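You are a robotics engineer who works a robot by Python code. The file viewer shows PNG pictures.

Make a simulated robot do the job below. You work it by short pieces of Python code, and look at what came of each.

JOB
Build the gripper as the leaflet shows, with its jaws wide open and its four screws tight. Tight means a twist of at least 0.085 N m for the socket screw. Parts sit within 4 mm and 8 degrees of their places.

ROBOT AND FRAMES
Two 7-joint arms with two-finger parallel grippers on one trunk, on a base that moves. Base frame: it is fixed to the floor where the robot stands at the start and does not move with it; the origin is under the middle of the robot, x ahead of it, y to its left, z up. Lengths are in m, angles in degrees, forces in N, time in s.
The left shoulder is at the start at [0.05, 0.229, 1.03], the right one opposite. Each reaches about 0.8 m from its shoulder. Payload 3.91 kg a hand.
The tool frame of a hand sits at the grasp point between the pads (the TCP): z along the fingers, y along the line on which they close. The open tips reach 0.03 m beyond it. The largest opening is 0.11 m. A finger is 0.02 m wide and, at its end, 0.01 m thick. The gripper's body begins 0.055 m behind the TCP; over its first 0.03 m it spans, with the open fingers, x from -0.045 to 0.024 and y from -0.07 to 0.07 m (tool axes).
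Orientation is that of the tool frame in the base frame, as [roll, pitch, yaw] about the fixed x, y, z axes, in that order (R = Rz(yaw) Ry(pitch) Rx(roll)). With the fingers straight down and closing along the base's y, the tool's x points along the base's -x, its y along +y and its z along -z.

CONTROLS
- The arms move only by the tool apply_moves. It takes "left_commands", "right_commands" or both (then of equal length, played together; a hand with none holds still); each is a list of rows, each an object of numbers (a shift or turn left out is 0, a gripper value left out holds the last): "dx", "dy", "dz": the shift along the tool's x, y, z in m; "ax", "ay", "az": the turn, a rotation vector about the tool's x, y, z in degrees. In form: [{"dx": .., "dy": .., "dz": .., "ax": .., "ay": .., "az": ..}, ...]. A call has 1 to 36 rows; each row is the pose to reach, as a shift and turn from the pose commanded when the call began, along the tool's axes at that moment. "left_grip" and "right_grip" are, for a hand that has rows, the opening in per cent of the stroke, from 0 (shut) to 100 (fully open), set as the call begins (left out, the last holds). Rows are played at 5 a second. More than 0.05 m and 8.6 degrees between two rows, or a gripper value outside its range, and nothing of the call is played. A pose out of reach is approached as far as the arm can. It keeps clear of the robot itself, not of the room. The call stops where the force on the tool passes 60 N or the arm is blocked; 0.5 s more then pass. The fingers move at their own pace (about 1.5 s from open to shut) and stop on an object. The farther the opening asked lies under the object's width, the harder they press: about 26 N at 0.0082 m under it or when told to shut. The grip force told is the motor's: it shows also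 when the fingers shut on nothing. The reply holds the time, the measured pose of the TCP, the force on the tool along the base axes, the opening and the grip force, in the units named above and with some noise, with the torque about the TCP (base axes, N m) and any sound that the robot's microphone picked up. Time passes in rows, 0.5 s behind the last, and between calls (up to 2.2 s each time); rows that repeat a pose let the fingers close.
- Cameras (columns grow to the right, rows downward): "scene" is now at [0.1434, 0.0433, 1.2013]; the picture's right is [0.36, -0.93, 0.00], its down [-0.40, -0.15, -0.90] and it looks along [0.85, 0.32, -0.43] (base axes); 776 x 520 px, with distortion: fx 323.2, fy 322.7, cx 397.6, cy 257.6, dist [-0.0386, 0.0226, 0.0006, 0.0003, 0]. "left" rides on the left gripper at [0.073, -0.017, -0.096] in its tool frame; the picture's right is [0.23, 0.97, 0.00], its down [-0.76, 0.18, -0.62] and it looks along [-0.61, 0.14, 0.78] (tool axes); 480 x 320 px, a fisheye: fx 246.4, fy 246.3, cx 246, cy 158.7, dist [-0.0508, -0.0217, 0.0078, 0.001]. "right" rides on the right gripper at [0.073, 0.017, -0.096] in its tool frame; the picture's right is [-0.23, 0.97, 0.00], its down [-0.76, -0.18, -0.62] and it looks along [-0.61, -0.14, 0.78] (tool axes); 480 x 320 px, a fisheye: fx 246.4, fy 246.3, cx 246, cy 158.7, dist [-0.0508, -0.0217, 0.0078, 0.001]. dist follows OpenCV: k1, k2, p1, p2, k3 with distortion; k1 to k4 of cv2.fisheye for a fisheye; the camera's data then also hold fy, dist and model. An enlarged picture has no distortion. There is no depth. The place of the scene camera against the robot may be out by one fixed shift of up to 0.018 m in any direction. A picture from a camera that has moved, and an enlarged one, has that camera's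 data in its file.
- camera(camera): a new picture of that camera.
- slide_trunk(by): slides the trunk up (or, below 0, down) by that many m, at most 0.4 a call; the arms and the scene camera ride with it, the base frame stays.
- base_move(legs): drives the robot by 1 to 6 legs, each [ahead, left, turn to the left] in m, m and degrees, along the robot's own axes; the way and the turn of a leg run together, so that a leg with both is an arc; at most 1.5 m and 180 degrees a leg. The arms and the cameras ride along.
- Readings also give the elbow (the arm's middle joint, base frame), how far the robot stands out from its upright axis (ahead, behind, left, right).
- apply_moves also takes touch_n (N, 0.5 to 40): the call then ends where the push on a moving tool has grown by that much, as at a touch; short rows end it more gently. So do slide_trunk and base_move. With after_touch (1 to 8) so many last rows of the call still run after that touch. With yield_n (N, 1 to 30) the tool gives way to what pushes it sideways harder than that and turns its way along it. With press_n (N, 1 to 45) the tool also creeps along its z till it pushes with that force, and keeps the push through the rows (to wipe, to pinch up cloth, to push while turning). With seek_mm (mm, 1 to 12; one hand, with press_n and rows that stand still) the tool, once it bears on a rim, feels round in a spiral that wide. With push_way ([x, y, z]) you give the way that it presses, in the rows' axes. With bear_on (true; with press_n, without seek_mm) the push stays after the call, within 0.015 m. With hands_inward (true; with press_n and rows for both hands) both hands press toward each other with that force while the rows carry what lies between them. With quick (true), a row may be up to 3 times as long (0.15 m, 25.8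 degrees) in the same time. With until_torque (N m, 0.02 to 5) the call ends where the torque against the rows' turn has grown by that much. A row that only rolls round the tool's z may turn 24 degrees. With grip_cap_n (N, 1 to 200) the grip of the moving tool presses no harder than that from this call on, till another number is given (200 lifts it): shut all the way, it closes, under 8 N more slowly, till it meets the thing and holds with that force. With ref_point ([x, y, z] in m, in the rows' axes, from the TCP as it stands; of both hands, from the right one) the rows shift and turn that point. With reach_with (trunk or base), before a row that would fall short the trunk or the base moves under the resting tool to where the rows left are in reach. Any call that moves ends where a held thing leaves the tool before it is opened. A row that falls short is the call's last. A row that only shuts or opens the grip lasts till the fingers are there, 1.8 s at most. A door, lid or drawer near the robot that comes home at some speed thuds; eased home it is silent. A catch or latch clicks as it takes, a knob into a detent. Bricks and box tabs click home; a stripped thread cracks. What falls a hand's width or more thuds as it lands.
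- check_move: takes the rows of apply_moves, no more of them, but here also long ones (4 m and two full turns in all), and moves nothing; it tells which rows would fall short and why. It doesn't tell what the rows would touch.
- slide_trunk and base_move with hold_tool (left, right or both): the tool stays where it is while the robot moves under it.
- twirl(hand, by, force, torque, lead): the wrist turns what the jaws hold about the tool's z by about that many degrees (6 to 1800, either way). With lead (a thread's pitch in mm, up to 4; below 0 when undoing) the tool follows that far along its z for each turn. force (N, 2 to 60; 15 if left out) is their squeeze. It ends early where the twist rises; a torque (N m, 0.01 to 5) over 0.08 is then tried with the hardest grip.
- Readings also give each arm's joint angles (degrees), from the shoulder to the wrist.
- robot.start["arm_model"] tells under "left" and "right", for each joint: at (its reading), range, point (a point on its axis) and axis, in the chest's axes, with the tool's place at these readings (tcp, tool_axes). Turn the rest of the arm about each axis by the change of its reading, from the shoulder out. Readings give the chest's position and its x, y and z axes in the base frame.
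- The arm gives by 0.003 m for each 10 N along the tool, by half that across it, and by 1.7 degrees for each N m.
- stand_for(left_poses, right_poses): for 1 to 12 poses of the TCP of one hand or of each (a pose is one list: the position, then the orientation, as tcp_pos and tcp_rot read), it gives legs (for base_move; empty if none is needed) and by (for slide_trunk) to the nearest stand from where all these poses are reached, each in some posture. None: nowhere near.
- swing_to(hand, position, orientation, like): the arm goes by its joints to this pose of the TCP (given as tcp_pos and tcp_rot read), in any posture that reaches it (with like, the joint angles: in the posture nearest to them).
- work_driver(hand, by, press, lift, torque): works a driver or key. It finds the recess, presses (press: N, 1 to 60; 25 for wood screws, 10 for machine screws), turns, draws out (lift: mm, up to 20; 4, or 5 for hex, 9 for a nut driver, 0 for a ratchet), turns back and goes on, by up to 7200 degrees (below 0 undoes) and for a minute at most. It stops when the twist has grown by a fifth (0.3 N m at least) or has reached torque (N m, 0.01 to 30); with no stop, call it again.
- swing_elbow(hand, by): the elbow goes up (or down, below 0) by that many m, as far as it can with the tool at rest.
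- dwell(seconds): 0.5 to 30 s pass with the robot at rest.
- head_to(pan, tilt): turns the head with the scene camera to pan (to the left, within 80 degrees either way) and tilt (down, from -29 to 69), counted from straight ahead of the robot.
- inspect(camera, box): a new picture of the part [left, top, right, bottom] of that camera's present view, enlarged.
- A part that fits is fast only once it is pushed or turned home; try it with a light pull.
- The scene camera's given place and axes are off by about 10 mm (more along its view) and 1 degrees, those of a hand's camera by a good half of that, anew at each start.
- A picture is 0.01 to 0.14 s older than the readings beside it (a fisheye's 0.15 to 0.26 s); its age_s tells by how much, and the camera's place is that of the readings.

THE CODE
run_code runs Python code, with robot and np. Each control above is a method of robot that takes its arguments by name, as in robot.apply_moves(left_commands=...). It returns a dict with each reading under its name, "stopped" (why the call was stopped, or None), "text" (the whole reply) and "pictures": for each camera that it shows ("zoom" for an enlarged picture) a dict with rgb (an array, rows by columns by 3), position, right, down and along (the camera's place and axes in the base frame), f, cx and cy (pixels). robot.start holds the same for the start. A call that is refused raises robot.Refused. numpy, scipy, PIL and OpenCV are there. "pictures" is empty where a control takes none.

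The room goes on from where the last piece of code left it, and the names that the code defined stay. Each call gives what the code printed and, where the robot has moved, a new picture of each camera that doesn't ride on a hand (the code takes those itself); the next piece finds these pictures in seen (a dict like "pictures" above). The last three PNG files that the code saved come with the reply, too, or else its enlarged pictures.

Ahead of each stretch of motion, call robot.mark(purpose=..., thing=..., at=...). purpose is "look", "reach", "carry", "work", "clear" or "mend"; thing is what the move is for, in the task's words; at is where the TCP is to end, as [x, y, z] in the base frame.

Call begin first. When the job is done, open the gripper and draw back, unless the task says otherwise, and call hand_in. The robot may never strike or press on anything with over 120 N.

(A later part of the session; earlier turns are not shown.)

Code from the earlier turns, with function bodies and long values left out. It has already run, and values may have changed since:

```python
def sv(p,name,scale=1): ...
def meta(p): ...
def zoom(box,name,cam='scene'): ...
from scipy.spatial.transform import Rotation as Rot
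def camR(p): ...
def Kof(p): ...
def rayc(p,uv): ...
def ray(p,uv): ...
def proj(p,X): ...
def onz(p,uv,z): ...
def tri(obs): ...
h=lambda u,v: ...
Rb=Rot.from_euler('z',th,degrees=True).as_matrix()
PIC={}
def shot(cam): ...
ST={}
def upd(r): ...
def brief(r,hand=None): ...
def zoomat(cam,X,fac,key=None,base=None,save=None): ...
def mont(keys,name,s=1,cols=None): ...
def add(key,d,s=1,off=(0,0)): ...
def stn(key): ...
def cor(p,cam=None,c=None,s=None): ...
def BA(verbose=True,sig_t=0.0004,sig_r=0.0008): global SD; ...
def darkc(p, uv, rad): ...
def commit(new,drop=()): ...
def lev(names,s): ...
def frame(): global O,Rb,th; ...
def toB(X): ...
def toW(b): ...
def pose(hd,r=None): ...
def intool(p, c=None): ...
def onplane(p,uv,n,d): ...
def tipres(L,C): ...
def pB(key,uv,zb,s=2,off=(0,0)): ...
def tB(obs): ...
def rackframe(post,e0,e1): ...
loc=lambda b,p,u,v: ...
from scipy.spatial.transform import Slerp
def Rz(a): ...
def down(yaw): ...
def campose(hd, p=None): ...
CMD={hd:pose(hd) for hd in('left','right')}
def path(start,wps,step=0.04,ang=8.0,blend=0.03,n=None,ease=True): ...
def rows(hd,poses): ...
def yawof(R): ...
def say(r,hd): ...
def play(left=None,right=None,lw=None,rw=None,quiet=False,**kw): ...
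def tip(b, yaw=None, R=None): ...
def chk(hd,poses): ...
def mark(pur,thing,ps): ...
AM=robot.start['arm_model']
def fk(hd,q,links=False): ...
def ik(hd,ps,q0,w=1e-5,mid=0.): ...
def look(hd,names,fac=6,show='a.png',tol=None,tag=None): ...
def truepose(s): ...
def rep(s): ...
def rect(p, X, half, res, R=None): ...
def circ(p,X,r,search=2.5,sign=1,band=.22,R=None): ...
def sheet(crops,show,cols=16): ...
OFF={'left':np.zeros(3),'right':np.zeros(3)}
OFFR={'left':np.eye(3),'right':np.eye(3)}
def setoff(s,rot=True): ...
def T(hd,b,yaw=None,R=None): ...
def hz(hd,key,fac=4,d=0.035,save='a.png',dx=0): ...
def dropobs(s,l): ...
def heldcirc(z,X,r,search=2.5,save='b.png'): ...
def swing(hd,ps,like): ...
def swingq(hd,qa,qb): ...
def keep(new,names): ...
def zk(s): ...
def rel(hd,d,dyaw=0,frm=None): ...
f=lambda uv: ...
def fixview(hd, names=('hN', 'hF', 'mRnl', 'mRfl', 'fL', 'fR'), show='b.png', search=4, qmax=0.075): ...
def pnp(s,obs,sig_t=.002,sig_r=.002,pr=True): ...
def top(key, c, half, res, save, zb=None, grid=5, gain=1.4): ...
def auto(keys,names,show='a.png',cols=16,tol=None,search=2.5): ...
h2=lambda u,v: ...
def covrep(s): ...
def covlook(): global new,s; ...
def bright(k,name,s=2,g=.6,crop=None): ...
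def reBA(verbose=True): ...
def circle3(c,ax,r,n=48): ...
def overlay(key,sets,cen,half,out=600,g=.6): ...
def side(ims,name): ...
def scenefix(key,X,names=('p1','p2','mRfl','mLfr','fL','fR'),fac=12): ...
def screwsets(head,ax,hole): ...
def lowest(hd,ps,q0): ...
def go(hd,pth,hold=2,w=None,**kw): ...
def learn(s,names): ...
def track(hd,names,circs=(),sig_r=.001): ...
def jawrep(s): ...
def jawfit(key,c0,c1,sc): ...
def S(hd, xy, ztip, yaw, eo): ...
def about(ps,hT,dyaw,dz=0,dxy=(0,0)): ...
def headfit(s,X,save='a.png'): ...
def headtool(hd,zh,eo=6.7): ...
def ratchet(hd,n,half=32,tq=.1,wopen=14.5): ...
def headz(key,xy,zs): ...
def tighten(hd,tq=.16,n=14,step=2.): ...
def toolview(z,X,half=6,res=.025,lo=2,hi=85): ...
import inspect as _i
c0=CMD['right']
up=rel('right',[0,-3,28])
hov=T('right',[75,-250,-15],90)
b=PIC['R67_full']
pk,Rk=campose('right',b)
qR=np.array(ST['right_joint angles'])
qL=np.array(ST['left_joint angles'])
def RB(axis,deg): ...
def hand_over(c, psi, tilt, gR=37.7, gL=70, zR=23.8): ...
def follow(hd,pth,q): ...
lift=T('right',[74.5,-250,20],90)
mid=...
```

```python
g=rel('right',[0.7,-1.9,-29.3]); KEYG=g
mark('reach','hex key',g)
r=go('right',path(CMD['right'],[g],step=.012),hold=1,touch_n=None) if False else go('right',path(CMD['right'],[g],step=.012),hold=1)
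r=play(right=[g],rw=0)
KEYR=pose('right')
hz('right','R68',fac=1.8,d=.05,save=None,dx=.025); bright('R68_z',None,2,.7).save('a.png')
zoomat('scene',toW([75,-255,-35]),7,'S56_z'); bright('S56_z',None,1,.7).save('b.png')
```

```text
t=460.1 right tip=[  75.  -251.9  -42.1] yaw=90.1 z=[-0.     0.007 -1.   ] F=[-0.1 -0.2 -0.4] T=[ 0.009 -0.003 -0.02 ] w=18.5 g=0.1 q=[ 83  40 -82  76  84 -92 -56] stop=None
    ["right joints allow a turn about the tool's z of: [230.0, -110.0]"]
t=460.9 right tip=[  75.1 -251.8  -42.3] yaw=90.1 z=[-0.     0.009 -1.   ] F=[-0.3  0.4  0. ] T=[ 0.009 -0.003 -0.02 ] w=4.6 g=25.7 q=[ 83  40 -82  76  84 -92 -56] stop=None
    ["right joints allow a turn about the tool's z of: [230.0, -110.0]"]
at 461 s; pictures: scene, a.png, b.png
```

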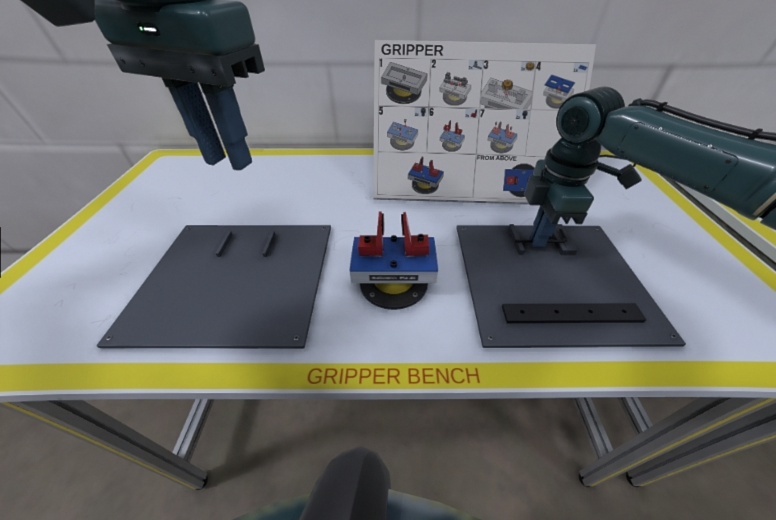

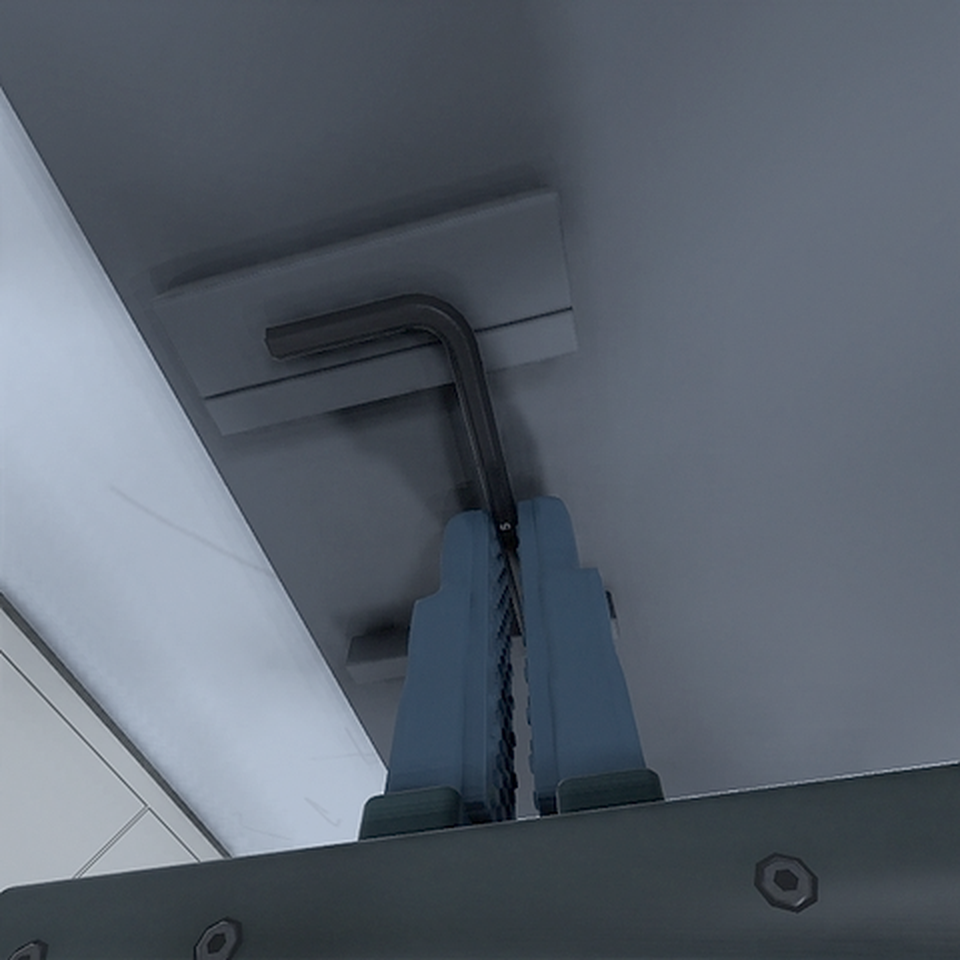

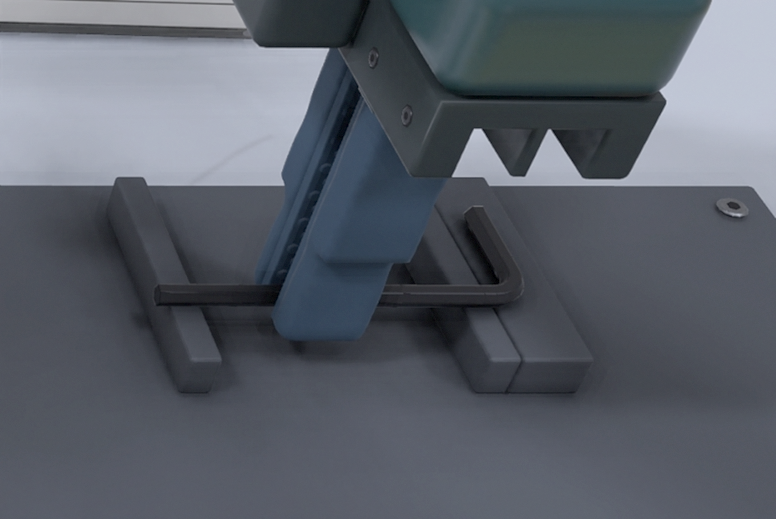

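```python
b=PIC['R68_full']; pk,Rk=campose('right',b); print('cam tip',toB(pk+.03*Rk[:,2]).round(2))
for nm,uv in dict(five=(503,530),near=(467,365),send=(271,344),smid=(390,316)).items():
    X=pB('R68_z',uv,-38.8,2); print(nm,X.round(1),(Rk.T@(toW(X)-pk)*1000).round(1))
KT=Rk.T@(toW([74.3,-212.3,-38.8])-pk)*1000; print('key tip in right tool',KT.round(1))
L_,R_=hand_over([20,-130,70],-90,45,gR=-KT[0],gL=70,zR=KT[2])
Lpre=(L_[0]-L_[1][:,2]*.045,L_[1])
c0=CMD['right']; lift=rel('right',[0,0,35])
m1=T('right',[62,-215,40],40); 
m2=(0.35*m1[0]+0.65*R_[0]+np.array([0,0,.005]),RB([1,0,0],22)@down(-35))
pr=path(c0,[lift,m1,m2,R_],step=.03,ang=8.2,blend=.02)
pl=path(CMD['left'],[Lpre],n=len(pr))
print(len(pr)); print(follow('right',pr,np.array(ST['right_joint angles']))[::3].round(0))
print([toB(p+.03*R[:,2]).round(0).tolist() for p,R in pr[::3]])
print(robot.check_move(left_commands=rows('left',pl),right_commands=rows('right',pr))['text'])
```

```text
cam tip [  75.66 -250.15  -43.8 ]
five [  76.5 -257.   -38.8] [ 6.8 -0.8 24.9]
near [  75.2 -292.8  -38.8] [42.6  0.5 24.6]
send [ 108.1 -304.1  -38.8] [ 54.  -32.4  24.5]
smid [  86.1 -303.8  -38.8] [ 53.6 -10.4  24.5]
key tip in right tool [-37.9   1.3  25.4]
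26
[[  84.   40.  -81.   76.   85.  -94.  -55.    0.]
 [  87.   39.  -80.   77.   86.  -98.  -34.    0.]
 [  89.   38.  -79.   79.   87. -100.   -7.    0.]
 [  89.   37.  -77.   78.   92. -102.   18.    0.]
 [  89.   37.  -74.   79.   97. -100.   42.    0.]
 [  88.   40.  -72.   83.  101.  -95.   67.    0.]
 [  86.   41.  -70.   86.  106.  -90.   90.    0.]
 [  84.   43.  -69.   87.  112.  -84.  110.    0.]
 [  81.   46.  -68.   91.  116.  -76.  130.    0.]]
[[75.0, -252.0, -25.0], [70.0, -238.0, 11.0], [63.0, -220.0, 34.0], [54.0, -200.0, 49.0], [45.0, -177.0, 60.0], [38.0, -155.0, 70.0], [31.0, -135.0, 79.0], [25.0, -117.0, 86.0], [20.0, -102.0, 93.0]]
right hand would fall short: row 26 (row 26: joint 7 at its end (1 is at the shoulder); short by 0.0 m and 43.0 degrees; another posture of the arm reaches the last pose; with reach_with the robot looks for a place from which the rows are in reach)
at 461 s; pictures: scene
```

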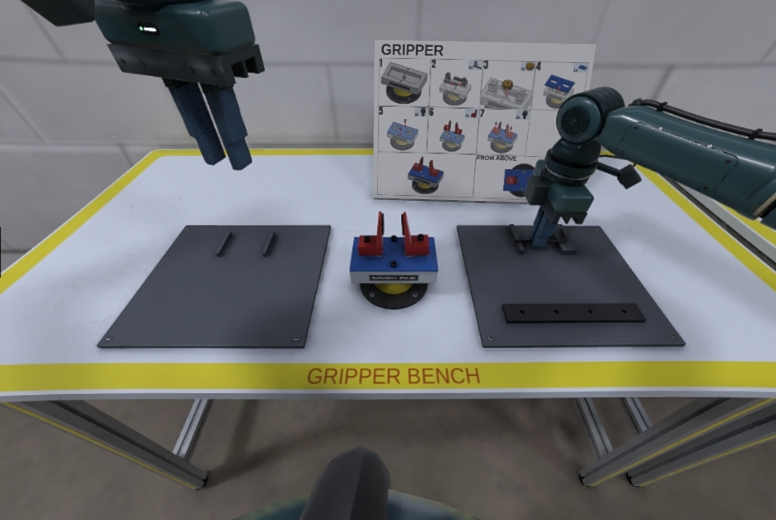

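```python
KT=np.array([-37.9,0,25.0])
L_,R_=hand_over([20,-130,70],-80,45,gR=-KT[0],gL=70,zR=KT[2])
Lpre=(L_[0]-L_[1][:,2]*.04,L_[1])
m2=(0.35*m1[0]+0.65*R_[0]+np.array([0,0,.005]),RB([1,0,0],22)@down(-30))
pr=path(c0,[lift,m1,m2,R_],step=.03,ang=8.2,blend=.02)
pl=path(CMD['left'],[Lpre],n=len(pr))
t=robot.check_move(left_commands=rows('left',pl),right_commands=rows('right',pr))['text']; print(t)
if 'fall short' not in t:
    mark('carry','hex key',R_)
    r=play(left=pl+[pl[-1]]*2,right=pr+[pr[-1]]*2,lw=22)
    PR_CARRY=pr
    hz('left','L70',fac=2,d=.08,save=None); bright('L70_z',None,2,.7).save('a.png')
    hz('right','R70',fac=1.6,d=.025,save=None,dx=.04); bright('R70_z',None,2,.7).save('b.png')
    zoomat('scene',toW([15,-90,115]),4,'S57_z'); bright('S57_z',None,1,.7).save('c.png')
```

```text
every row is in reach
t=466.4 left tip=[  5.9 -54.7 148.9] yaw=10.0 z=[ 0.12  -0.696 -0.708] F=[ 0.1  0.4 -0.1] T=[ 0.019 -0.006  0.02 ] w=21.5 g=0.1 q=[101  28 -86  95 111 -55  75] stop=None
    ["left joints allow a turn about the tool's z of: [250.0, -130.0]", "right joints allow a turn about the tool's z of: [50.0, -300.0]"]
t=466.4 right tip=[ 16.  -99.4  94.2] yaw=-80.0 z=[-0.118  0.702 -0.702] F=[ 0.1 -0.3  0.1] T=[0.003 0.009 0.02 ] w=4.6 g=26.0 q=[ 81  43 -67  86 120 -82 122] stop=None
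    ["left joints allow a turn about the tool's z of: [250.0, -130.0]", "right joints allow a turn about the tool's z of: [50.0, -300.0]"]
at 466 s; pictures: scene, a.png, b.png, c.png
```

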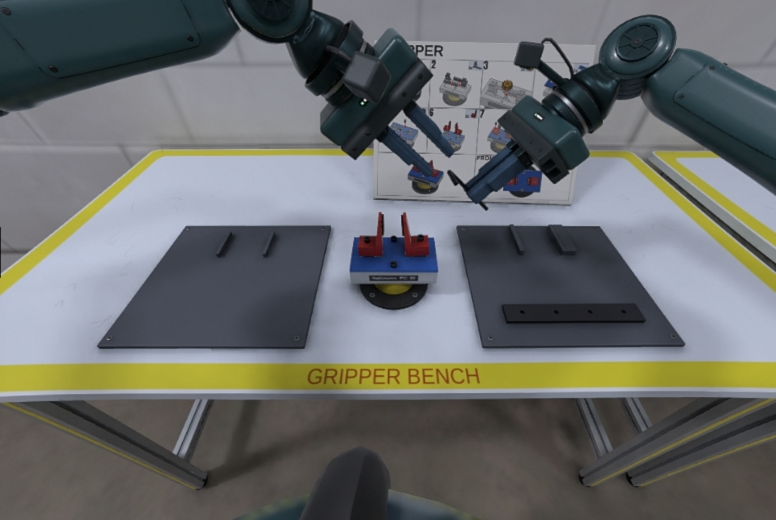

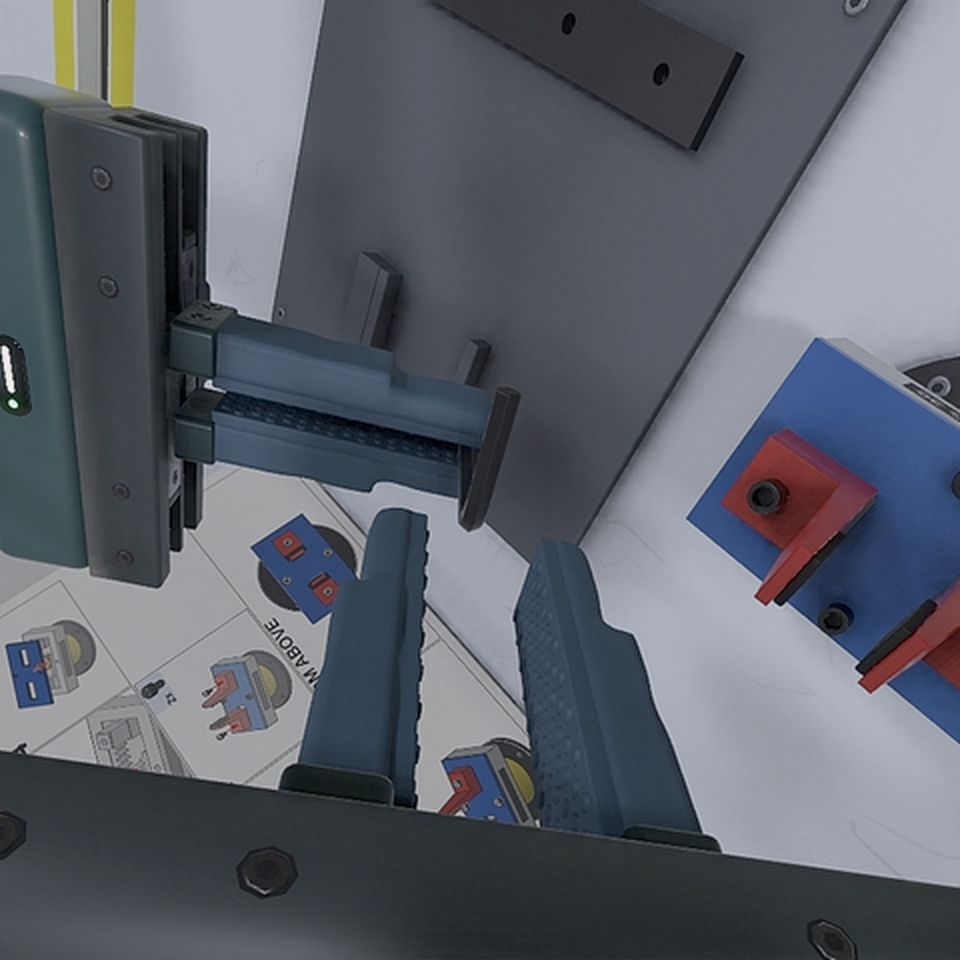

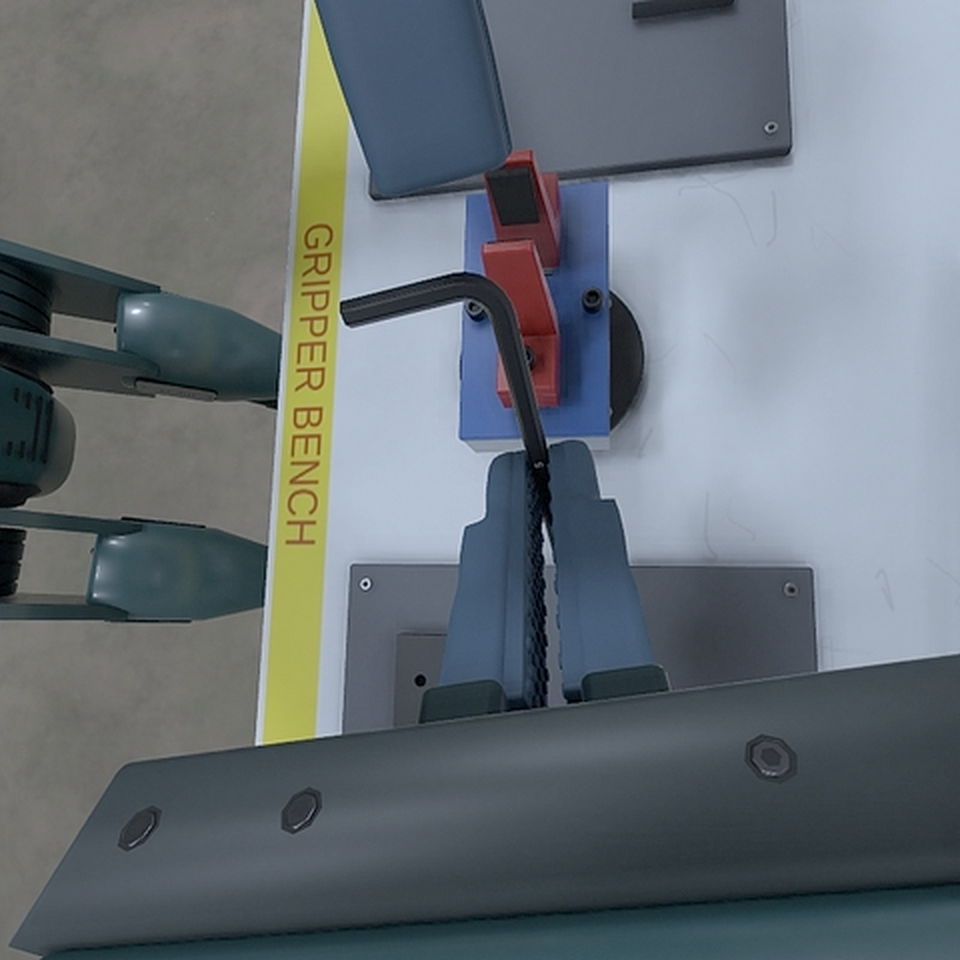

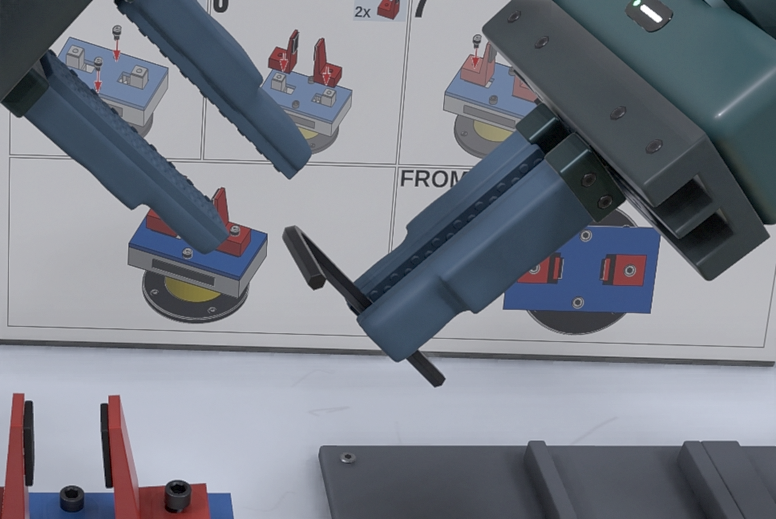

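```python
pl_,Rl_=campose('left',PIC['L70_full']); pr_,Rr_=campose('right',PIC['R70_full'])
def keypts():
    a=np.radians(np.arange(0,91,10)); rb=8
    P=[[x,0,25-.5*(x+37.9)/92] for x in np.arange(-37.9,46,3)]+[[53.8-rb+rb*np.sin(t),-rb+rb*np.cos(t),24.5] for t in a]+[[53.8,-y,24.5] for y in np.linspace(10,33,8)]
    return np.array(P)/1000
KP=keypts(); KW=pr_+KP@Rr_.T
inL=lambda X:((np.atleast_2d(X)-pl_)@Rl_*1000).round(1)
print('in left tool: tip',inL(KW[0]),'corner',inL(pr_+Rr_@np.array([53.8,0,24.5])/1000),'end',inL(KW[-1]))
def fing(p,R,w,sg):
    return p+np.array([[x,sg*w/2,30] for x in np.linspace(-10,10,9)]+[[x,sg*w/2,z] for x in(-10,10) for z in np.arange(0,30,3)]+[[0,sg*w/2,z] for z in np.arange(0,30,3)])/1000@R.T
sets=[(KW,(255,0,0)),(fing(pl_,Rl_,21.5,-1),(0,255,0)),(fing(pl_,Rl_,21.5,1),(255,255,0))]
cen=pr_+Rr_@np.array([50,-10,24.5])/1000
overlay('L70_z',sets,cen,40,out=800,g=.7).save('a.png'); overlay('R70_z',sets,cen,48,out=800,g=.7).save('b.png'); overlay('S57_z',sets,pr_+Rr_@np.array([25,0,24.5])/1000,70,out=800,g=.7).save('c.png')
```

```text
in left tool: tip [[ -1.6   0.2 139.3]] corner [[-1.6 -0.7 47.6]] end [[31.4 -0.5 47.5]]
at 466 s; pictures: a.png, b.png, c.png
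```

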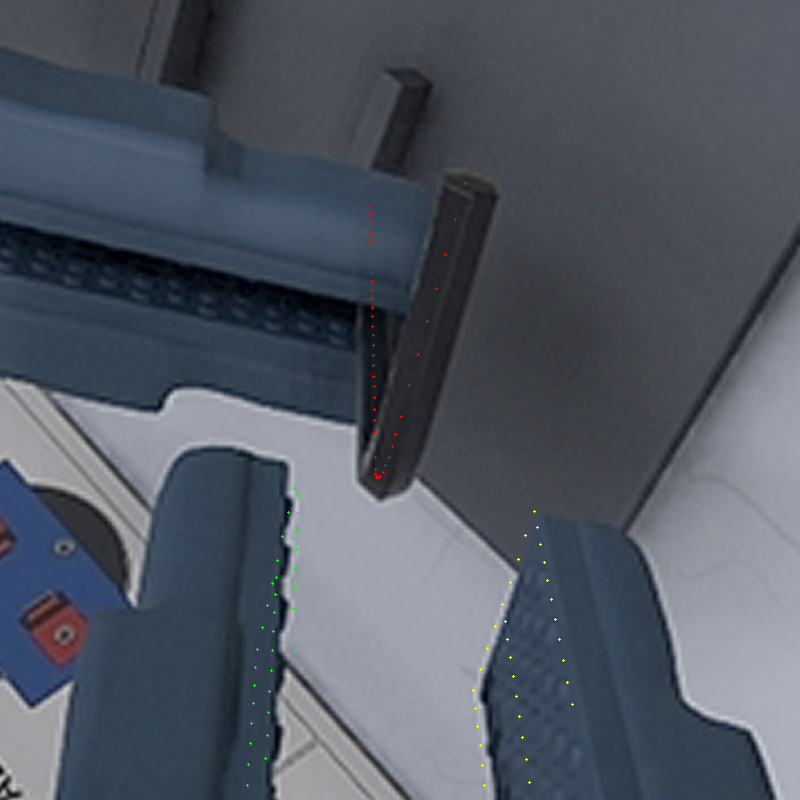

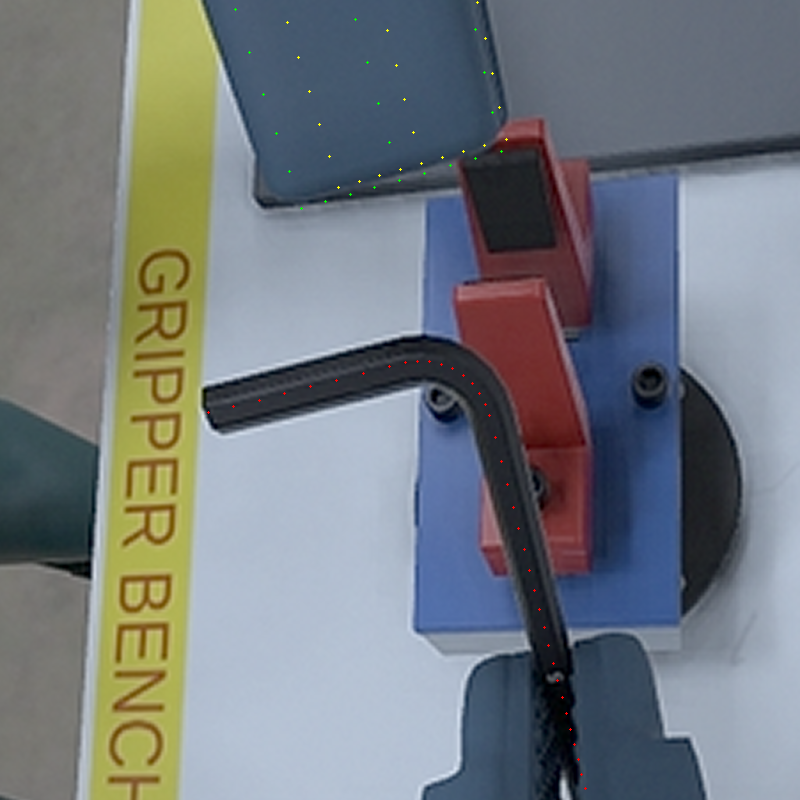

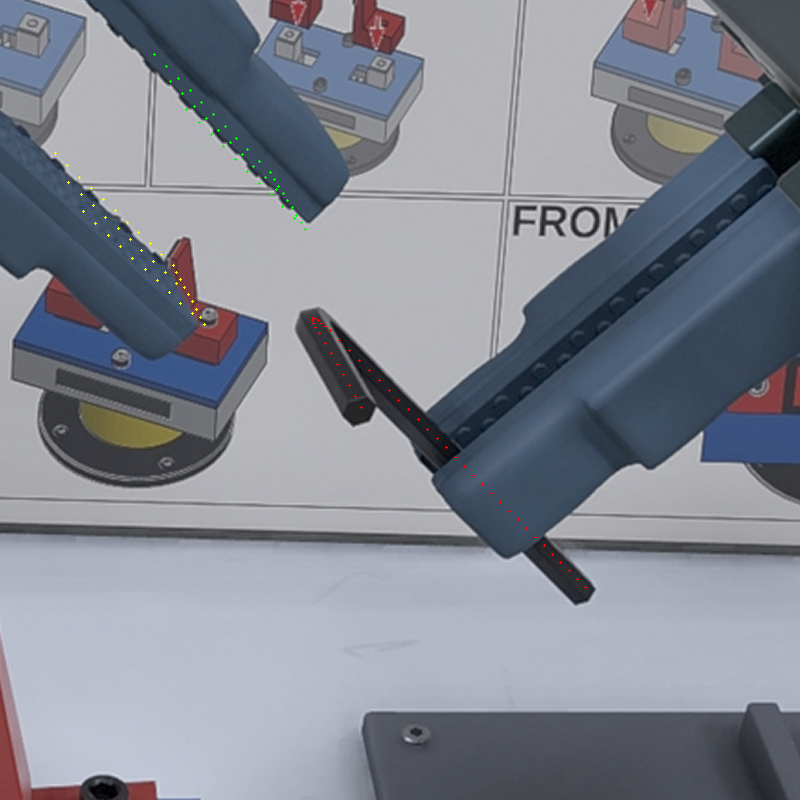

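```python
c=CMD['left']; gL=(c[0]+c[1]@np.array([-1.6,-0.3,45])/1000,c[1])
w1=(c[0]+c[1]@np.array([-1.6,-0.3,10])/1000,c[1])
mark('reach','hex key',gL)
r=go('left',path(c,[w1,gL],step=.012),hold=2)
hz('right','R71',fac=1.6,d=.025,save=None,dx=.04); hz('left','L71',fac=2,d=.05,save=None)
pl_,Rl_=campose('left',PIC['L71_full']); pr_,Rr_=campose('right',PIC['R71_full']); KW=pr_+KP@Rr_.T
print('in left tool: tip',inL(KW[0]),'corner',inL(pr_+Rr_@np.array([53.8,0,24.5])/1000),'end',inL(KW[-1]))
sets=[(KW,(255,0,0)),(fing(pl_,Rl_,21.5,-1),(0,255,0)),(fing(pl_,Rl_,21.5,1),(255,255,0))]
cen=pr_+Rr_@np.array([40,-10,24.5])/1000
overlay('L71_z',sets,cen,40,out=800,g=.7).save('a.png'); overlay('R71_z',sets,cen,48,out=800,g=.7).save('b.png')
```

```text
t=468.1 left tip=[ 12.5 -84.7 116.9] yaw=10.0 z=[ 0.12  -0.696 -0.708] F=[-0.9  0.3 -0.3] T=[ 0.003  0.009 -0.03 ] w=21.5 g=0.0 q=[ 98  23 -88  92 107 -51  77] stop=None
    ["left joints allow a turn about the tool's z of: [250.0, -130.0]"]
in left tool: tip [[-0.4  2.4 94. ]] corner [[-0.5  1.6  2.3]] end [[32.5  1.8  2.3]]
at 468 s; pictures: scene, a.png, b.png
```

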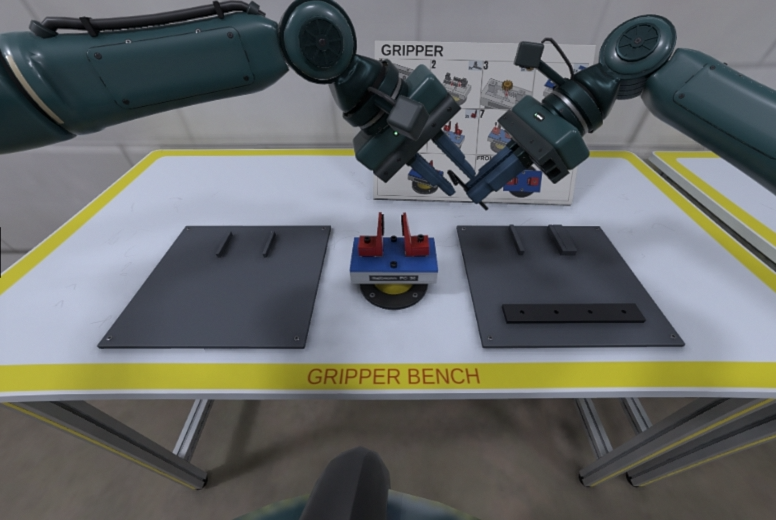

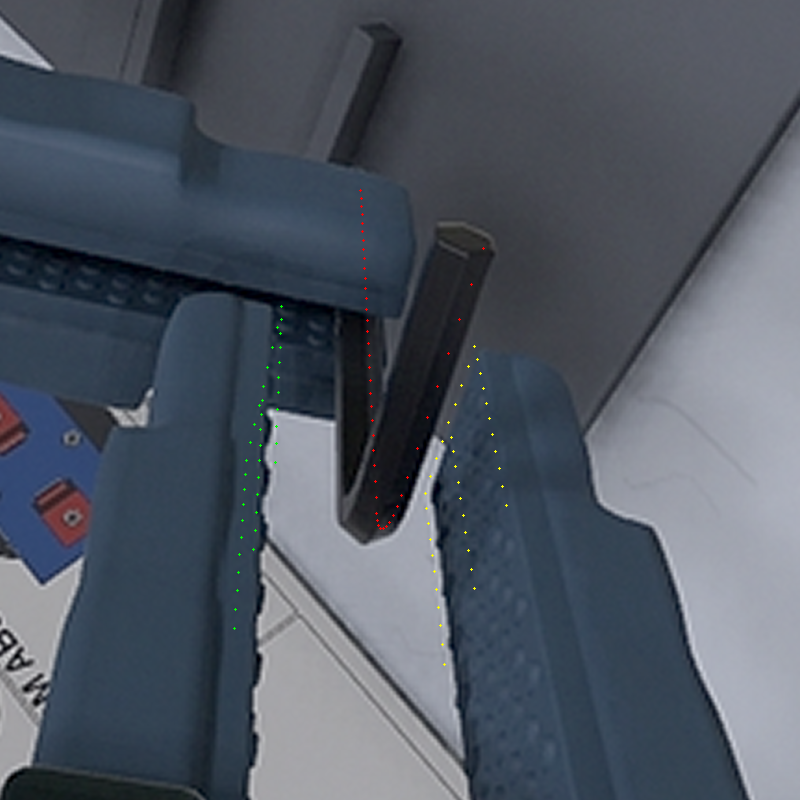

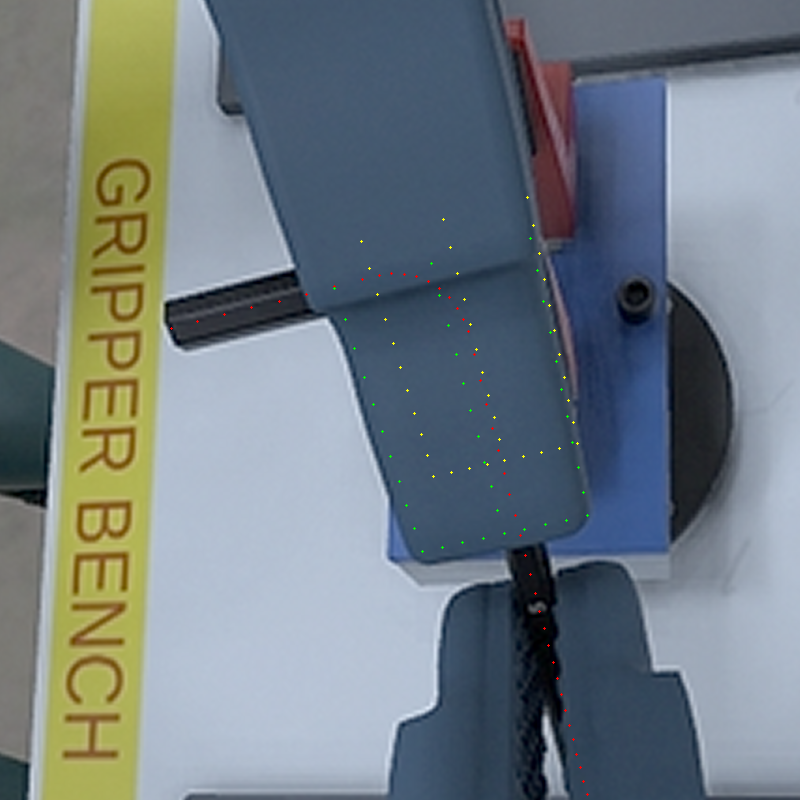

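```python
c=CMD['left']
r=play(left=[c],lw=0); say(r,'right')
HO_L=CMD['left']; HO_R=CMD['right']; HO_Lr=pose('left'); HO_Rr=pose('right')
if 0.003<r['left_width']<0.007 and r['left_gripper_force']>20:
    c=CMD['right']; b1=(c[0]-c[1][:,2]*.025,c[1]); wait=(c[0]+Rb@np.array([15,-115,45])/1000,c[1])
    mark('clear','hex key',wait)
    r=go('right',[c,c]+path(c,[b1,wait],step=.035),hold=1,w=18); say(r,'left')
hz('left','L72',fac=3,d=.055,save=None); bright('L72_z',None,2,.7).save('a.png')
zoomat('scene',toW([15,-105,95]),6,'S58_z'); bright('S58_z',None,1,.7).save('b.png')
hz('right','R72',fac=1.6,d=.1,save=None,dx=.07); bright('R72_z',None,2,.7).save('c.png')
```

```text
t=468.9 left tip=[ 12.6 -84.4 116.7] yaw=10.0 z=[ 0.121 -0.694 -0.71 ] F=[ 0.8  0.4 -0.8] T=[ 0.019 -0.006  0.03 ] w=4.5 g=25.8 q=[ 98  23 -88  92 107 -51  77] stop=None
    ["left joints allow a turn about the tool's z of: [250.0, -130.0]"]
t=468.9 right tip=[ 16.2 -99.7  94.3] yaw=-79.9 z=[-0.118  0.701 -0.703] F=[ 0.1 -0.7  0.4] T=[-0.006 -0.019 -0.05 ] w=4.6 g=26.1 q=[ 81  43 -67  86 120 -82 122] stop=None
    ["left joints allow a turn about the tool's z of: [250.0, -130.0]"]
t=471.2 right tip=[  29.5 -216.4  138.8] yaw=-79.9 z=[-0.118  0.702 -0.702] F=[-1.   0.3  1.2] T=[ 0.013  0.006 -0.01 ] w=18.5 g=0.1 q=[ 84  50 -62  72 124 -98 112] stop=None
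    ["right joints allow a turn about the tool's z of: [60.0, -290.0]"]
t=471.2 left tip=[ 12.6 -84.3 116.6] yaw=10.0 z=[ 0.121 -0.694 -0.71 ] F=[-0.6 -0.5  0.4] T=[0.   0.   0.03] w=4.4 g=25.4 q=[ 98  23 -88  92 107 -51  76] stop=None
    ["right joints allow a turn about the tool's z of: [60.0, -290.0]"]
at 471 s; pictures: scene, a.png, b.png, c.png
```

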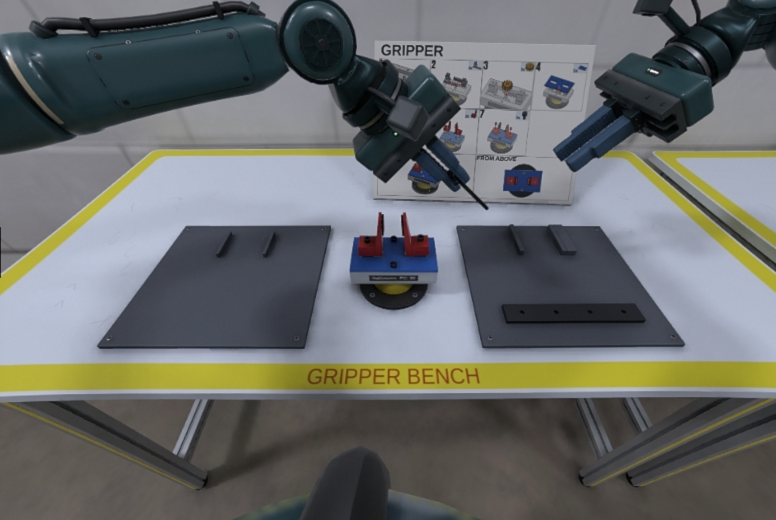

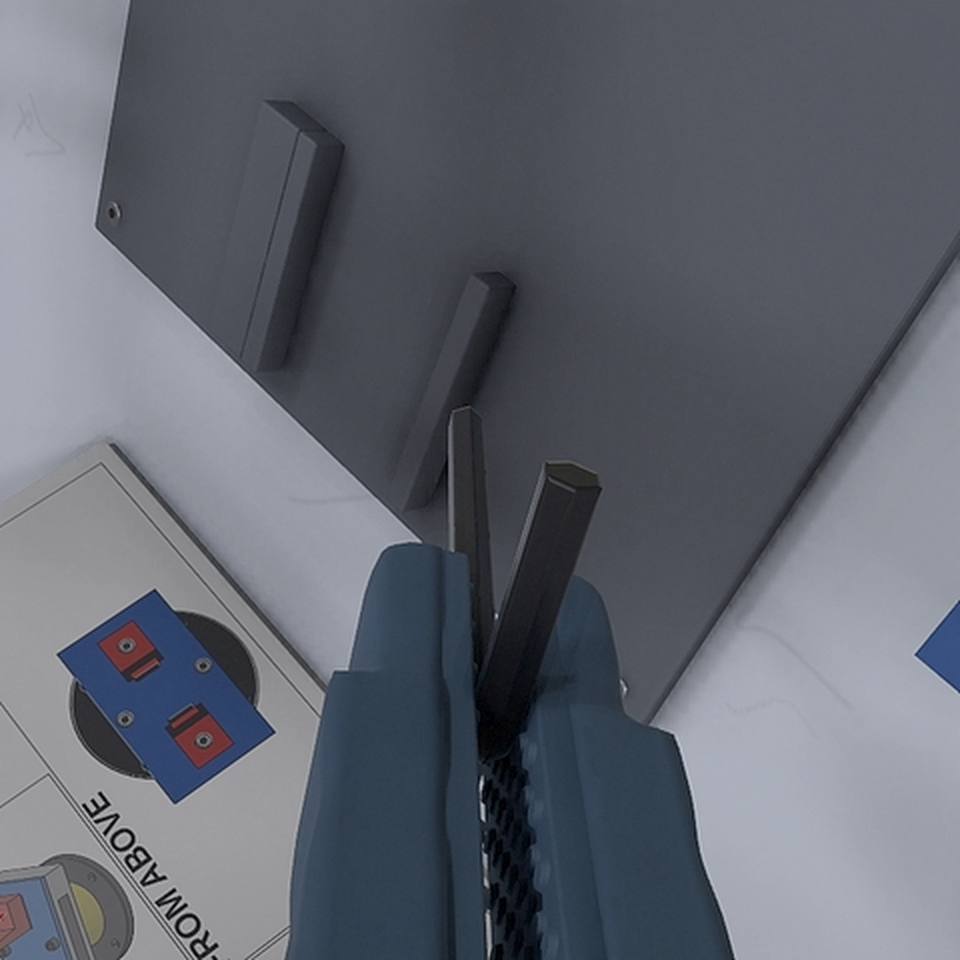

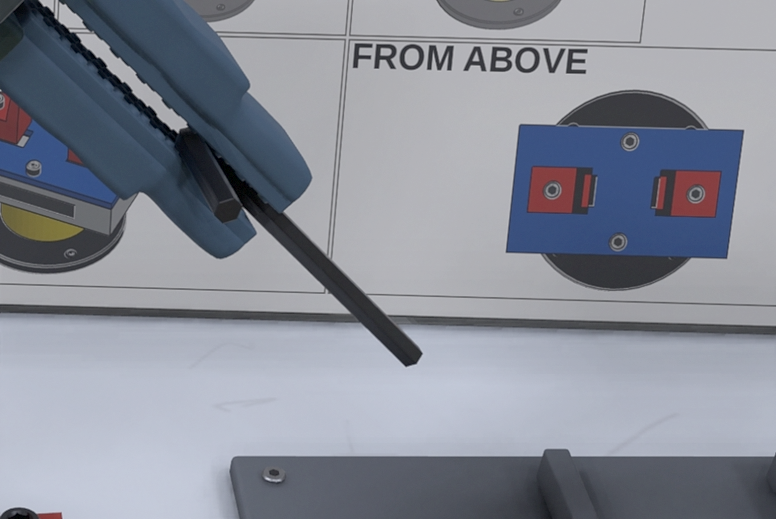

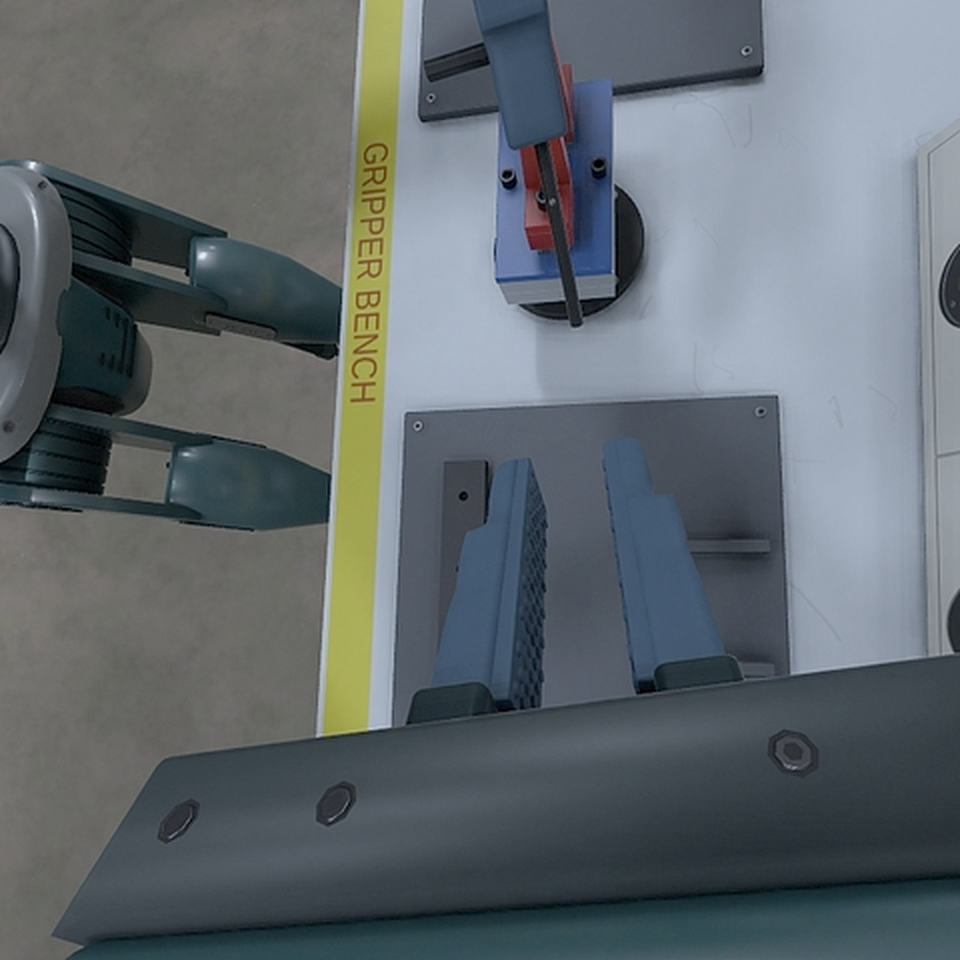

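```python
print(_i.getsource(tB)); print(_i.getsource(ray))
X=tB([('S58_z',(414,358),1),('R72_z',(577,323),2),('L72_z',(466,414),2)])
pl_,Rl_=campose('left',PIC['L72_full'])
print(X)
q=intool(PIC['L72_z']); o,d=ray(q,h2(466,414)) if isinstance(ray(q,h2(466,414)),tuple) else (q['position'],ray(q,h2(466,414)))
for zz in (.093,.094,.095): print('ray',((o+d*(zz-o[2])/d[2])*1000).round(2))
print('head',pB('S55_z',(303,279),36.3,1))
```

```text
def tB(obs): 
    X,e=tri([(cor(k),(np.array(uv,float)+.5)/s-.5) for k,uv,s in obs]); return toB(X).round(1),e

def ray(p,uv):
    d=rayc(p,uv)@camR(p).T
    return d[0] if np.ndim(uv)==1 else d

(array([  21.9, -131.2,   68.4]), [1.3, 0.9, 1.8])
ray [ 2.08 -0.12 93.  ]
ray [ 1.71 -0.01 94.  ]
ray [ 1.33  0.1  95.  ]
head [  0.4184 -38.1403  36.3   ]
at 471 s; pictures: none, as the robot has not moved
```

```python
print('tri in left tool',inL(toW(X[0])))
KL=np.array([.0008,0,.094])
def K(b,yaw,R=None):
    R=down(yaw) if R is None else R
    return toW(b)-OFF['left']-R@KL,R
c=CMD['left']; goal=K([0.4,-38.2,46],10)
midR=Slerp([0,1],Rot.from_matrix([c[1],goal[1]]))(.75).as_matrix()
pth=path(c,[K([5,-62,72],0,midR),K([0.4,-38.2,62],10),goal],step=.015,ang=6,blend=.015)
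print([toB(p+R@KL).round(0).tolist() for p,R in pth])
mark('carry','hex key',goal)
r=go('left',pth,hold=3)
Xh=toW([0.4,-38.2,40])
scenefix('S59_z',Xh,names=('mRfl','mLfr','fL','fR'),fac=14); bright('S59_z',None,1,.7).save('a.png')
b=shot('left'); b['cam']='left'; PIC['L73_full']=b; zoomat('left',proj(cor(b),Xh),8,'L73_z',b); bright('L73_z',None,2,.7).save('b.png')
b=shot('right'); b['cam']='right'; PIC['R73_full']=b; zoomat('right',proj(cor(b),Xh),10,'R73_z',b); bright('R73_z',None,2,.7).save('c.png')
```

```text
tri in left tool [[-0.7  1.6 96.9]]
[[19.0, -123.0, 70.0], [17.0, -112.0, 69.0], [14.0, -101.0, 68.0], [11.0, -89.0, 69.0], [9.0, -77.0, 69.0], [6.0, -65.0, 69.0], [3.0, -51.0, 68.0], [1.0, -39.0, 62.0], [1.0, -38.0, 52.0], [1.0, -38.0, 47.0]]
t=473.8 left tip=[  0.4 -39.1 112.5] yaw=10.0 z=[ 0.005  0.001 -1.   ] F=[-0.1 -1.3 -1.2] T=[-0.006 -0.019 -0.03 ] w=4.4 g=25.8 q=[113   2 -99  69 114 -91  76] stop=None
    ["left joints allow a turn about the tool's z of: [250.0, -100.0]"]
pnp S59 {'mRfl': 0.2, 'mLfr': 0.4, 'fL': 0.1, 'fR': 0.3} [-0.  0.  0.] [ 0.2 -0.2  0.1]
at 474 s; pictures: scene, a.png, b.png, c.png
```

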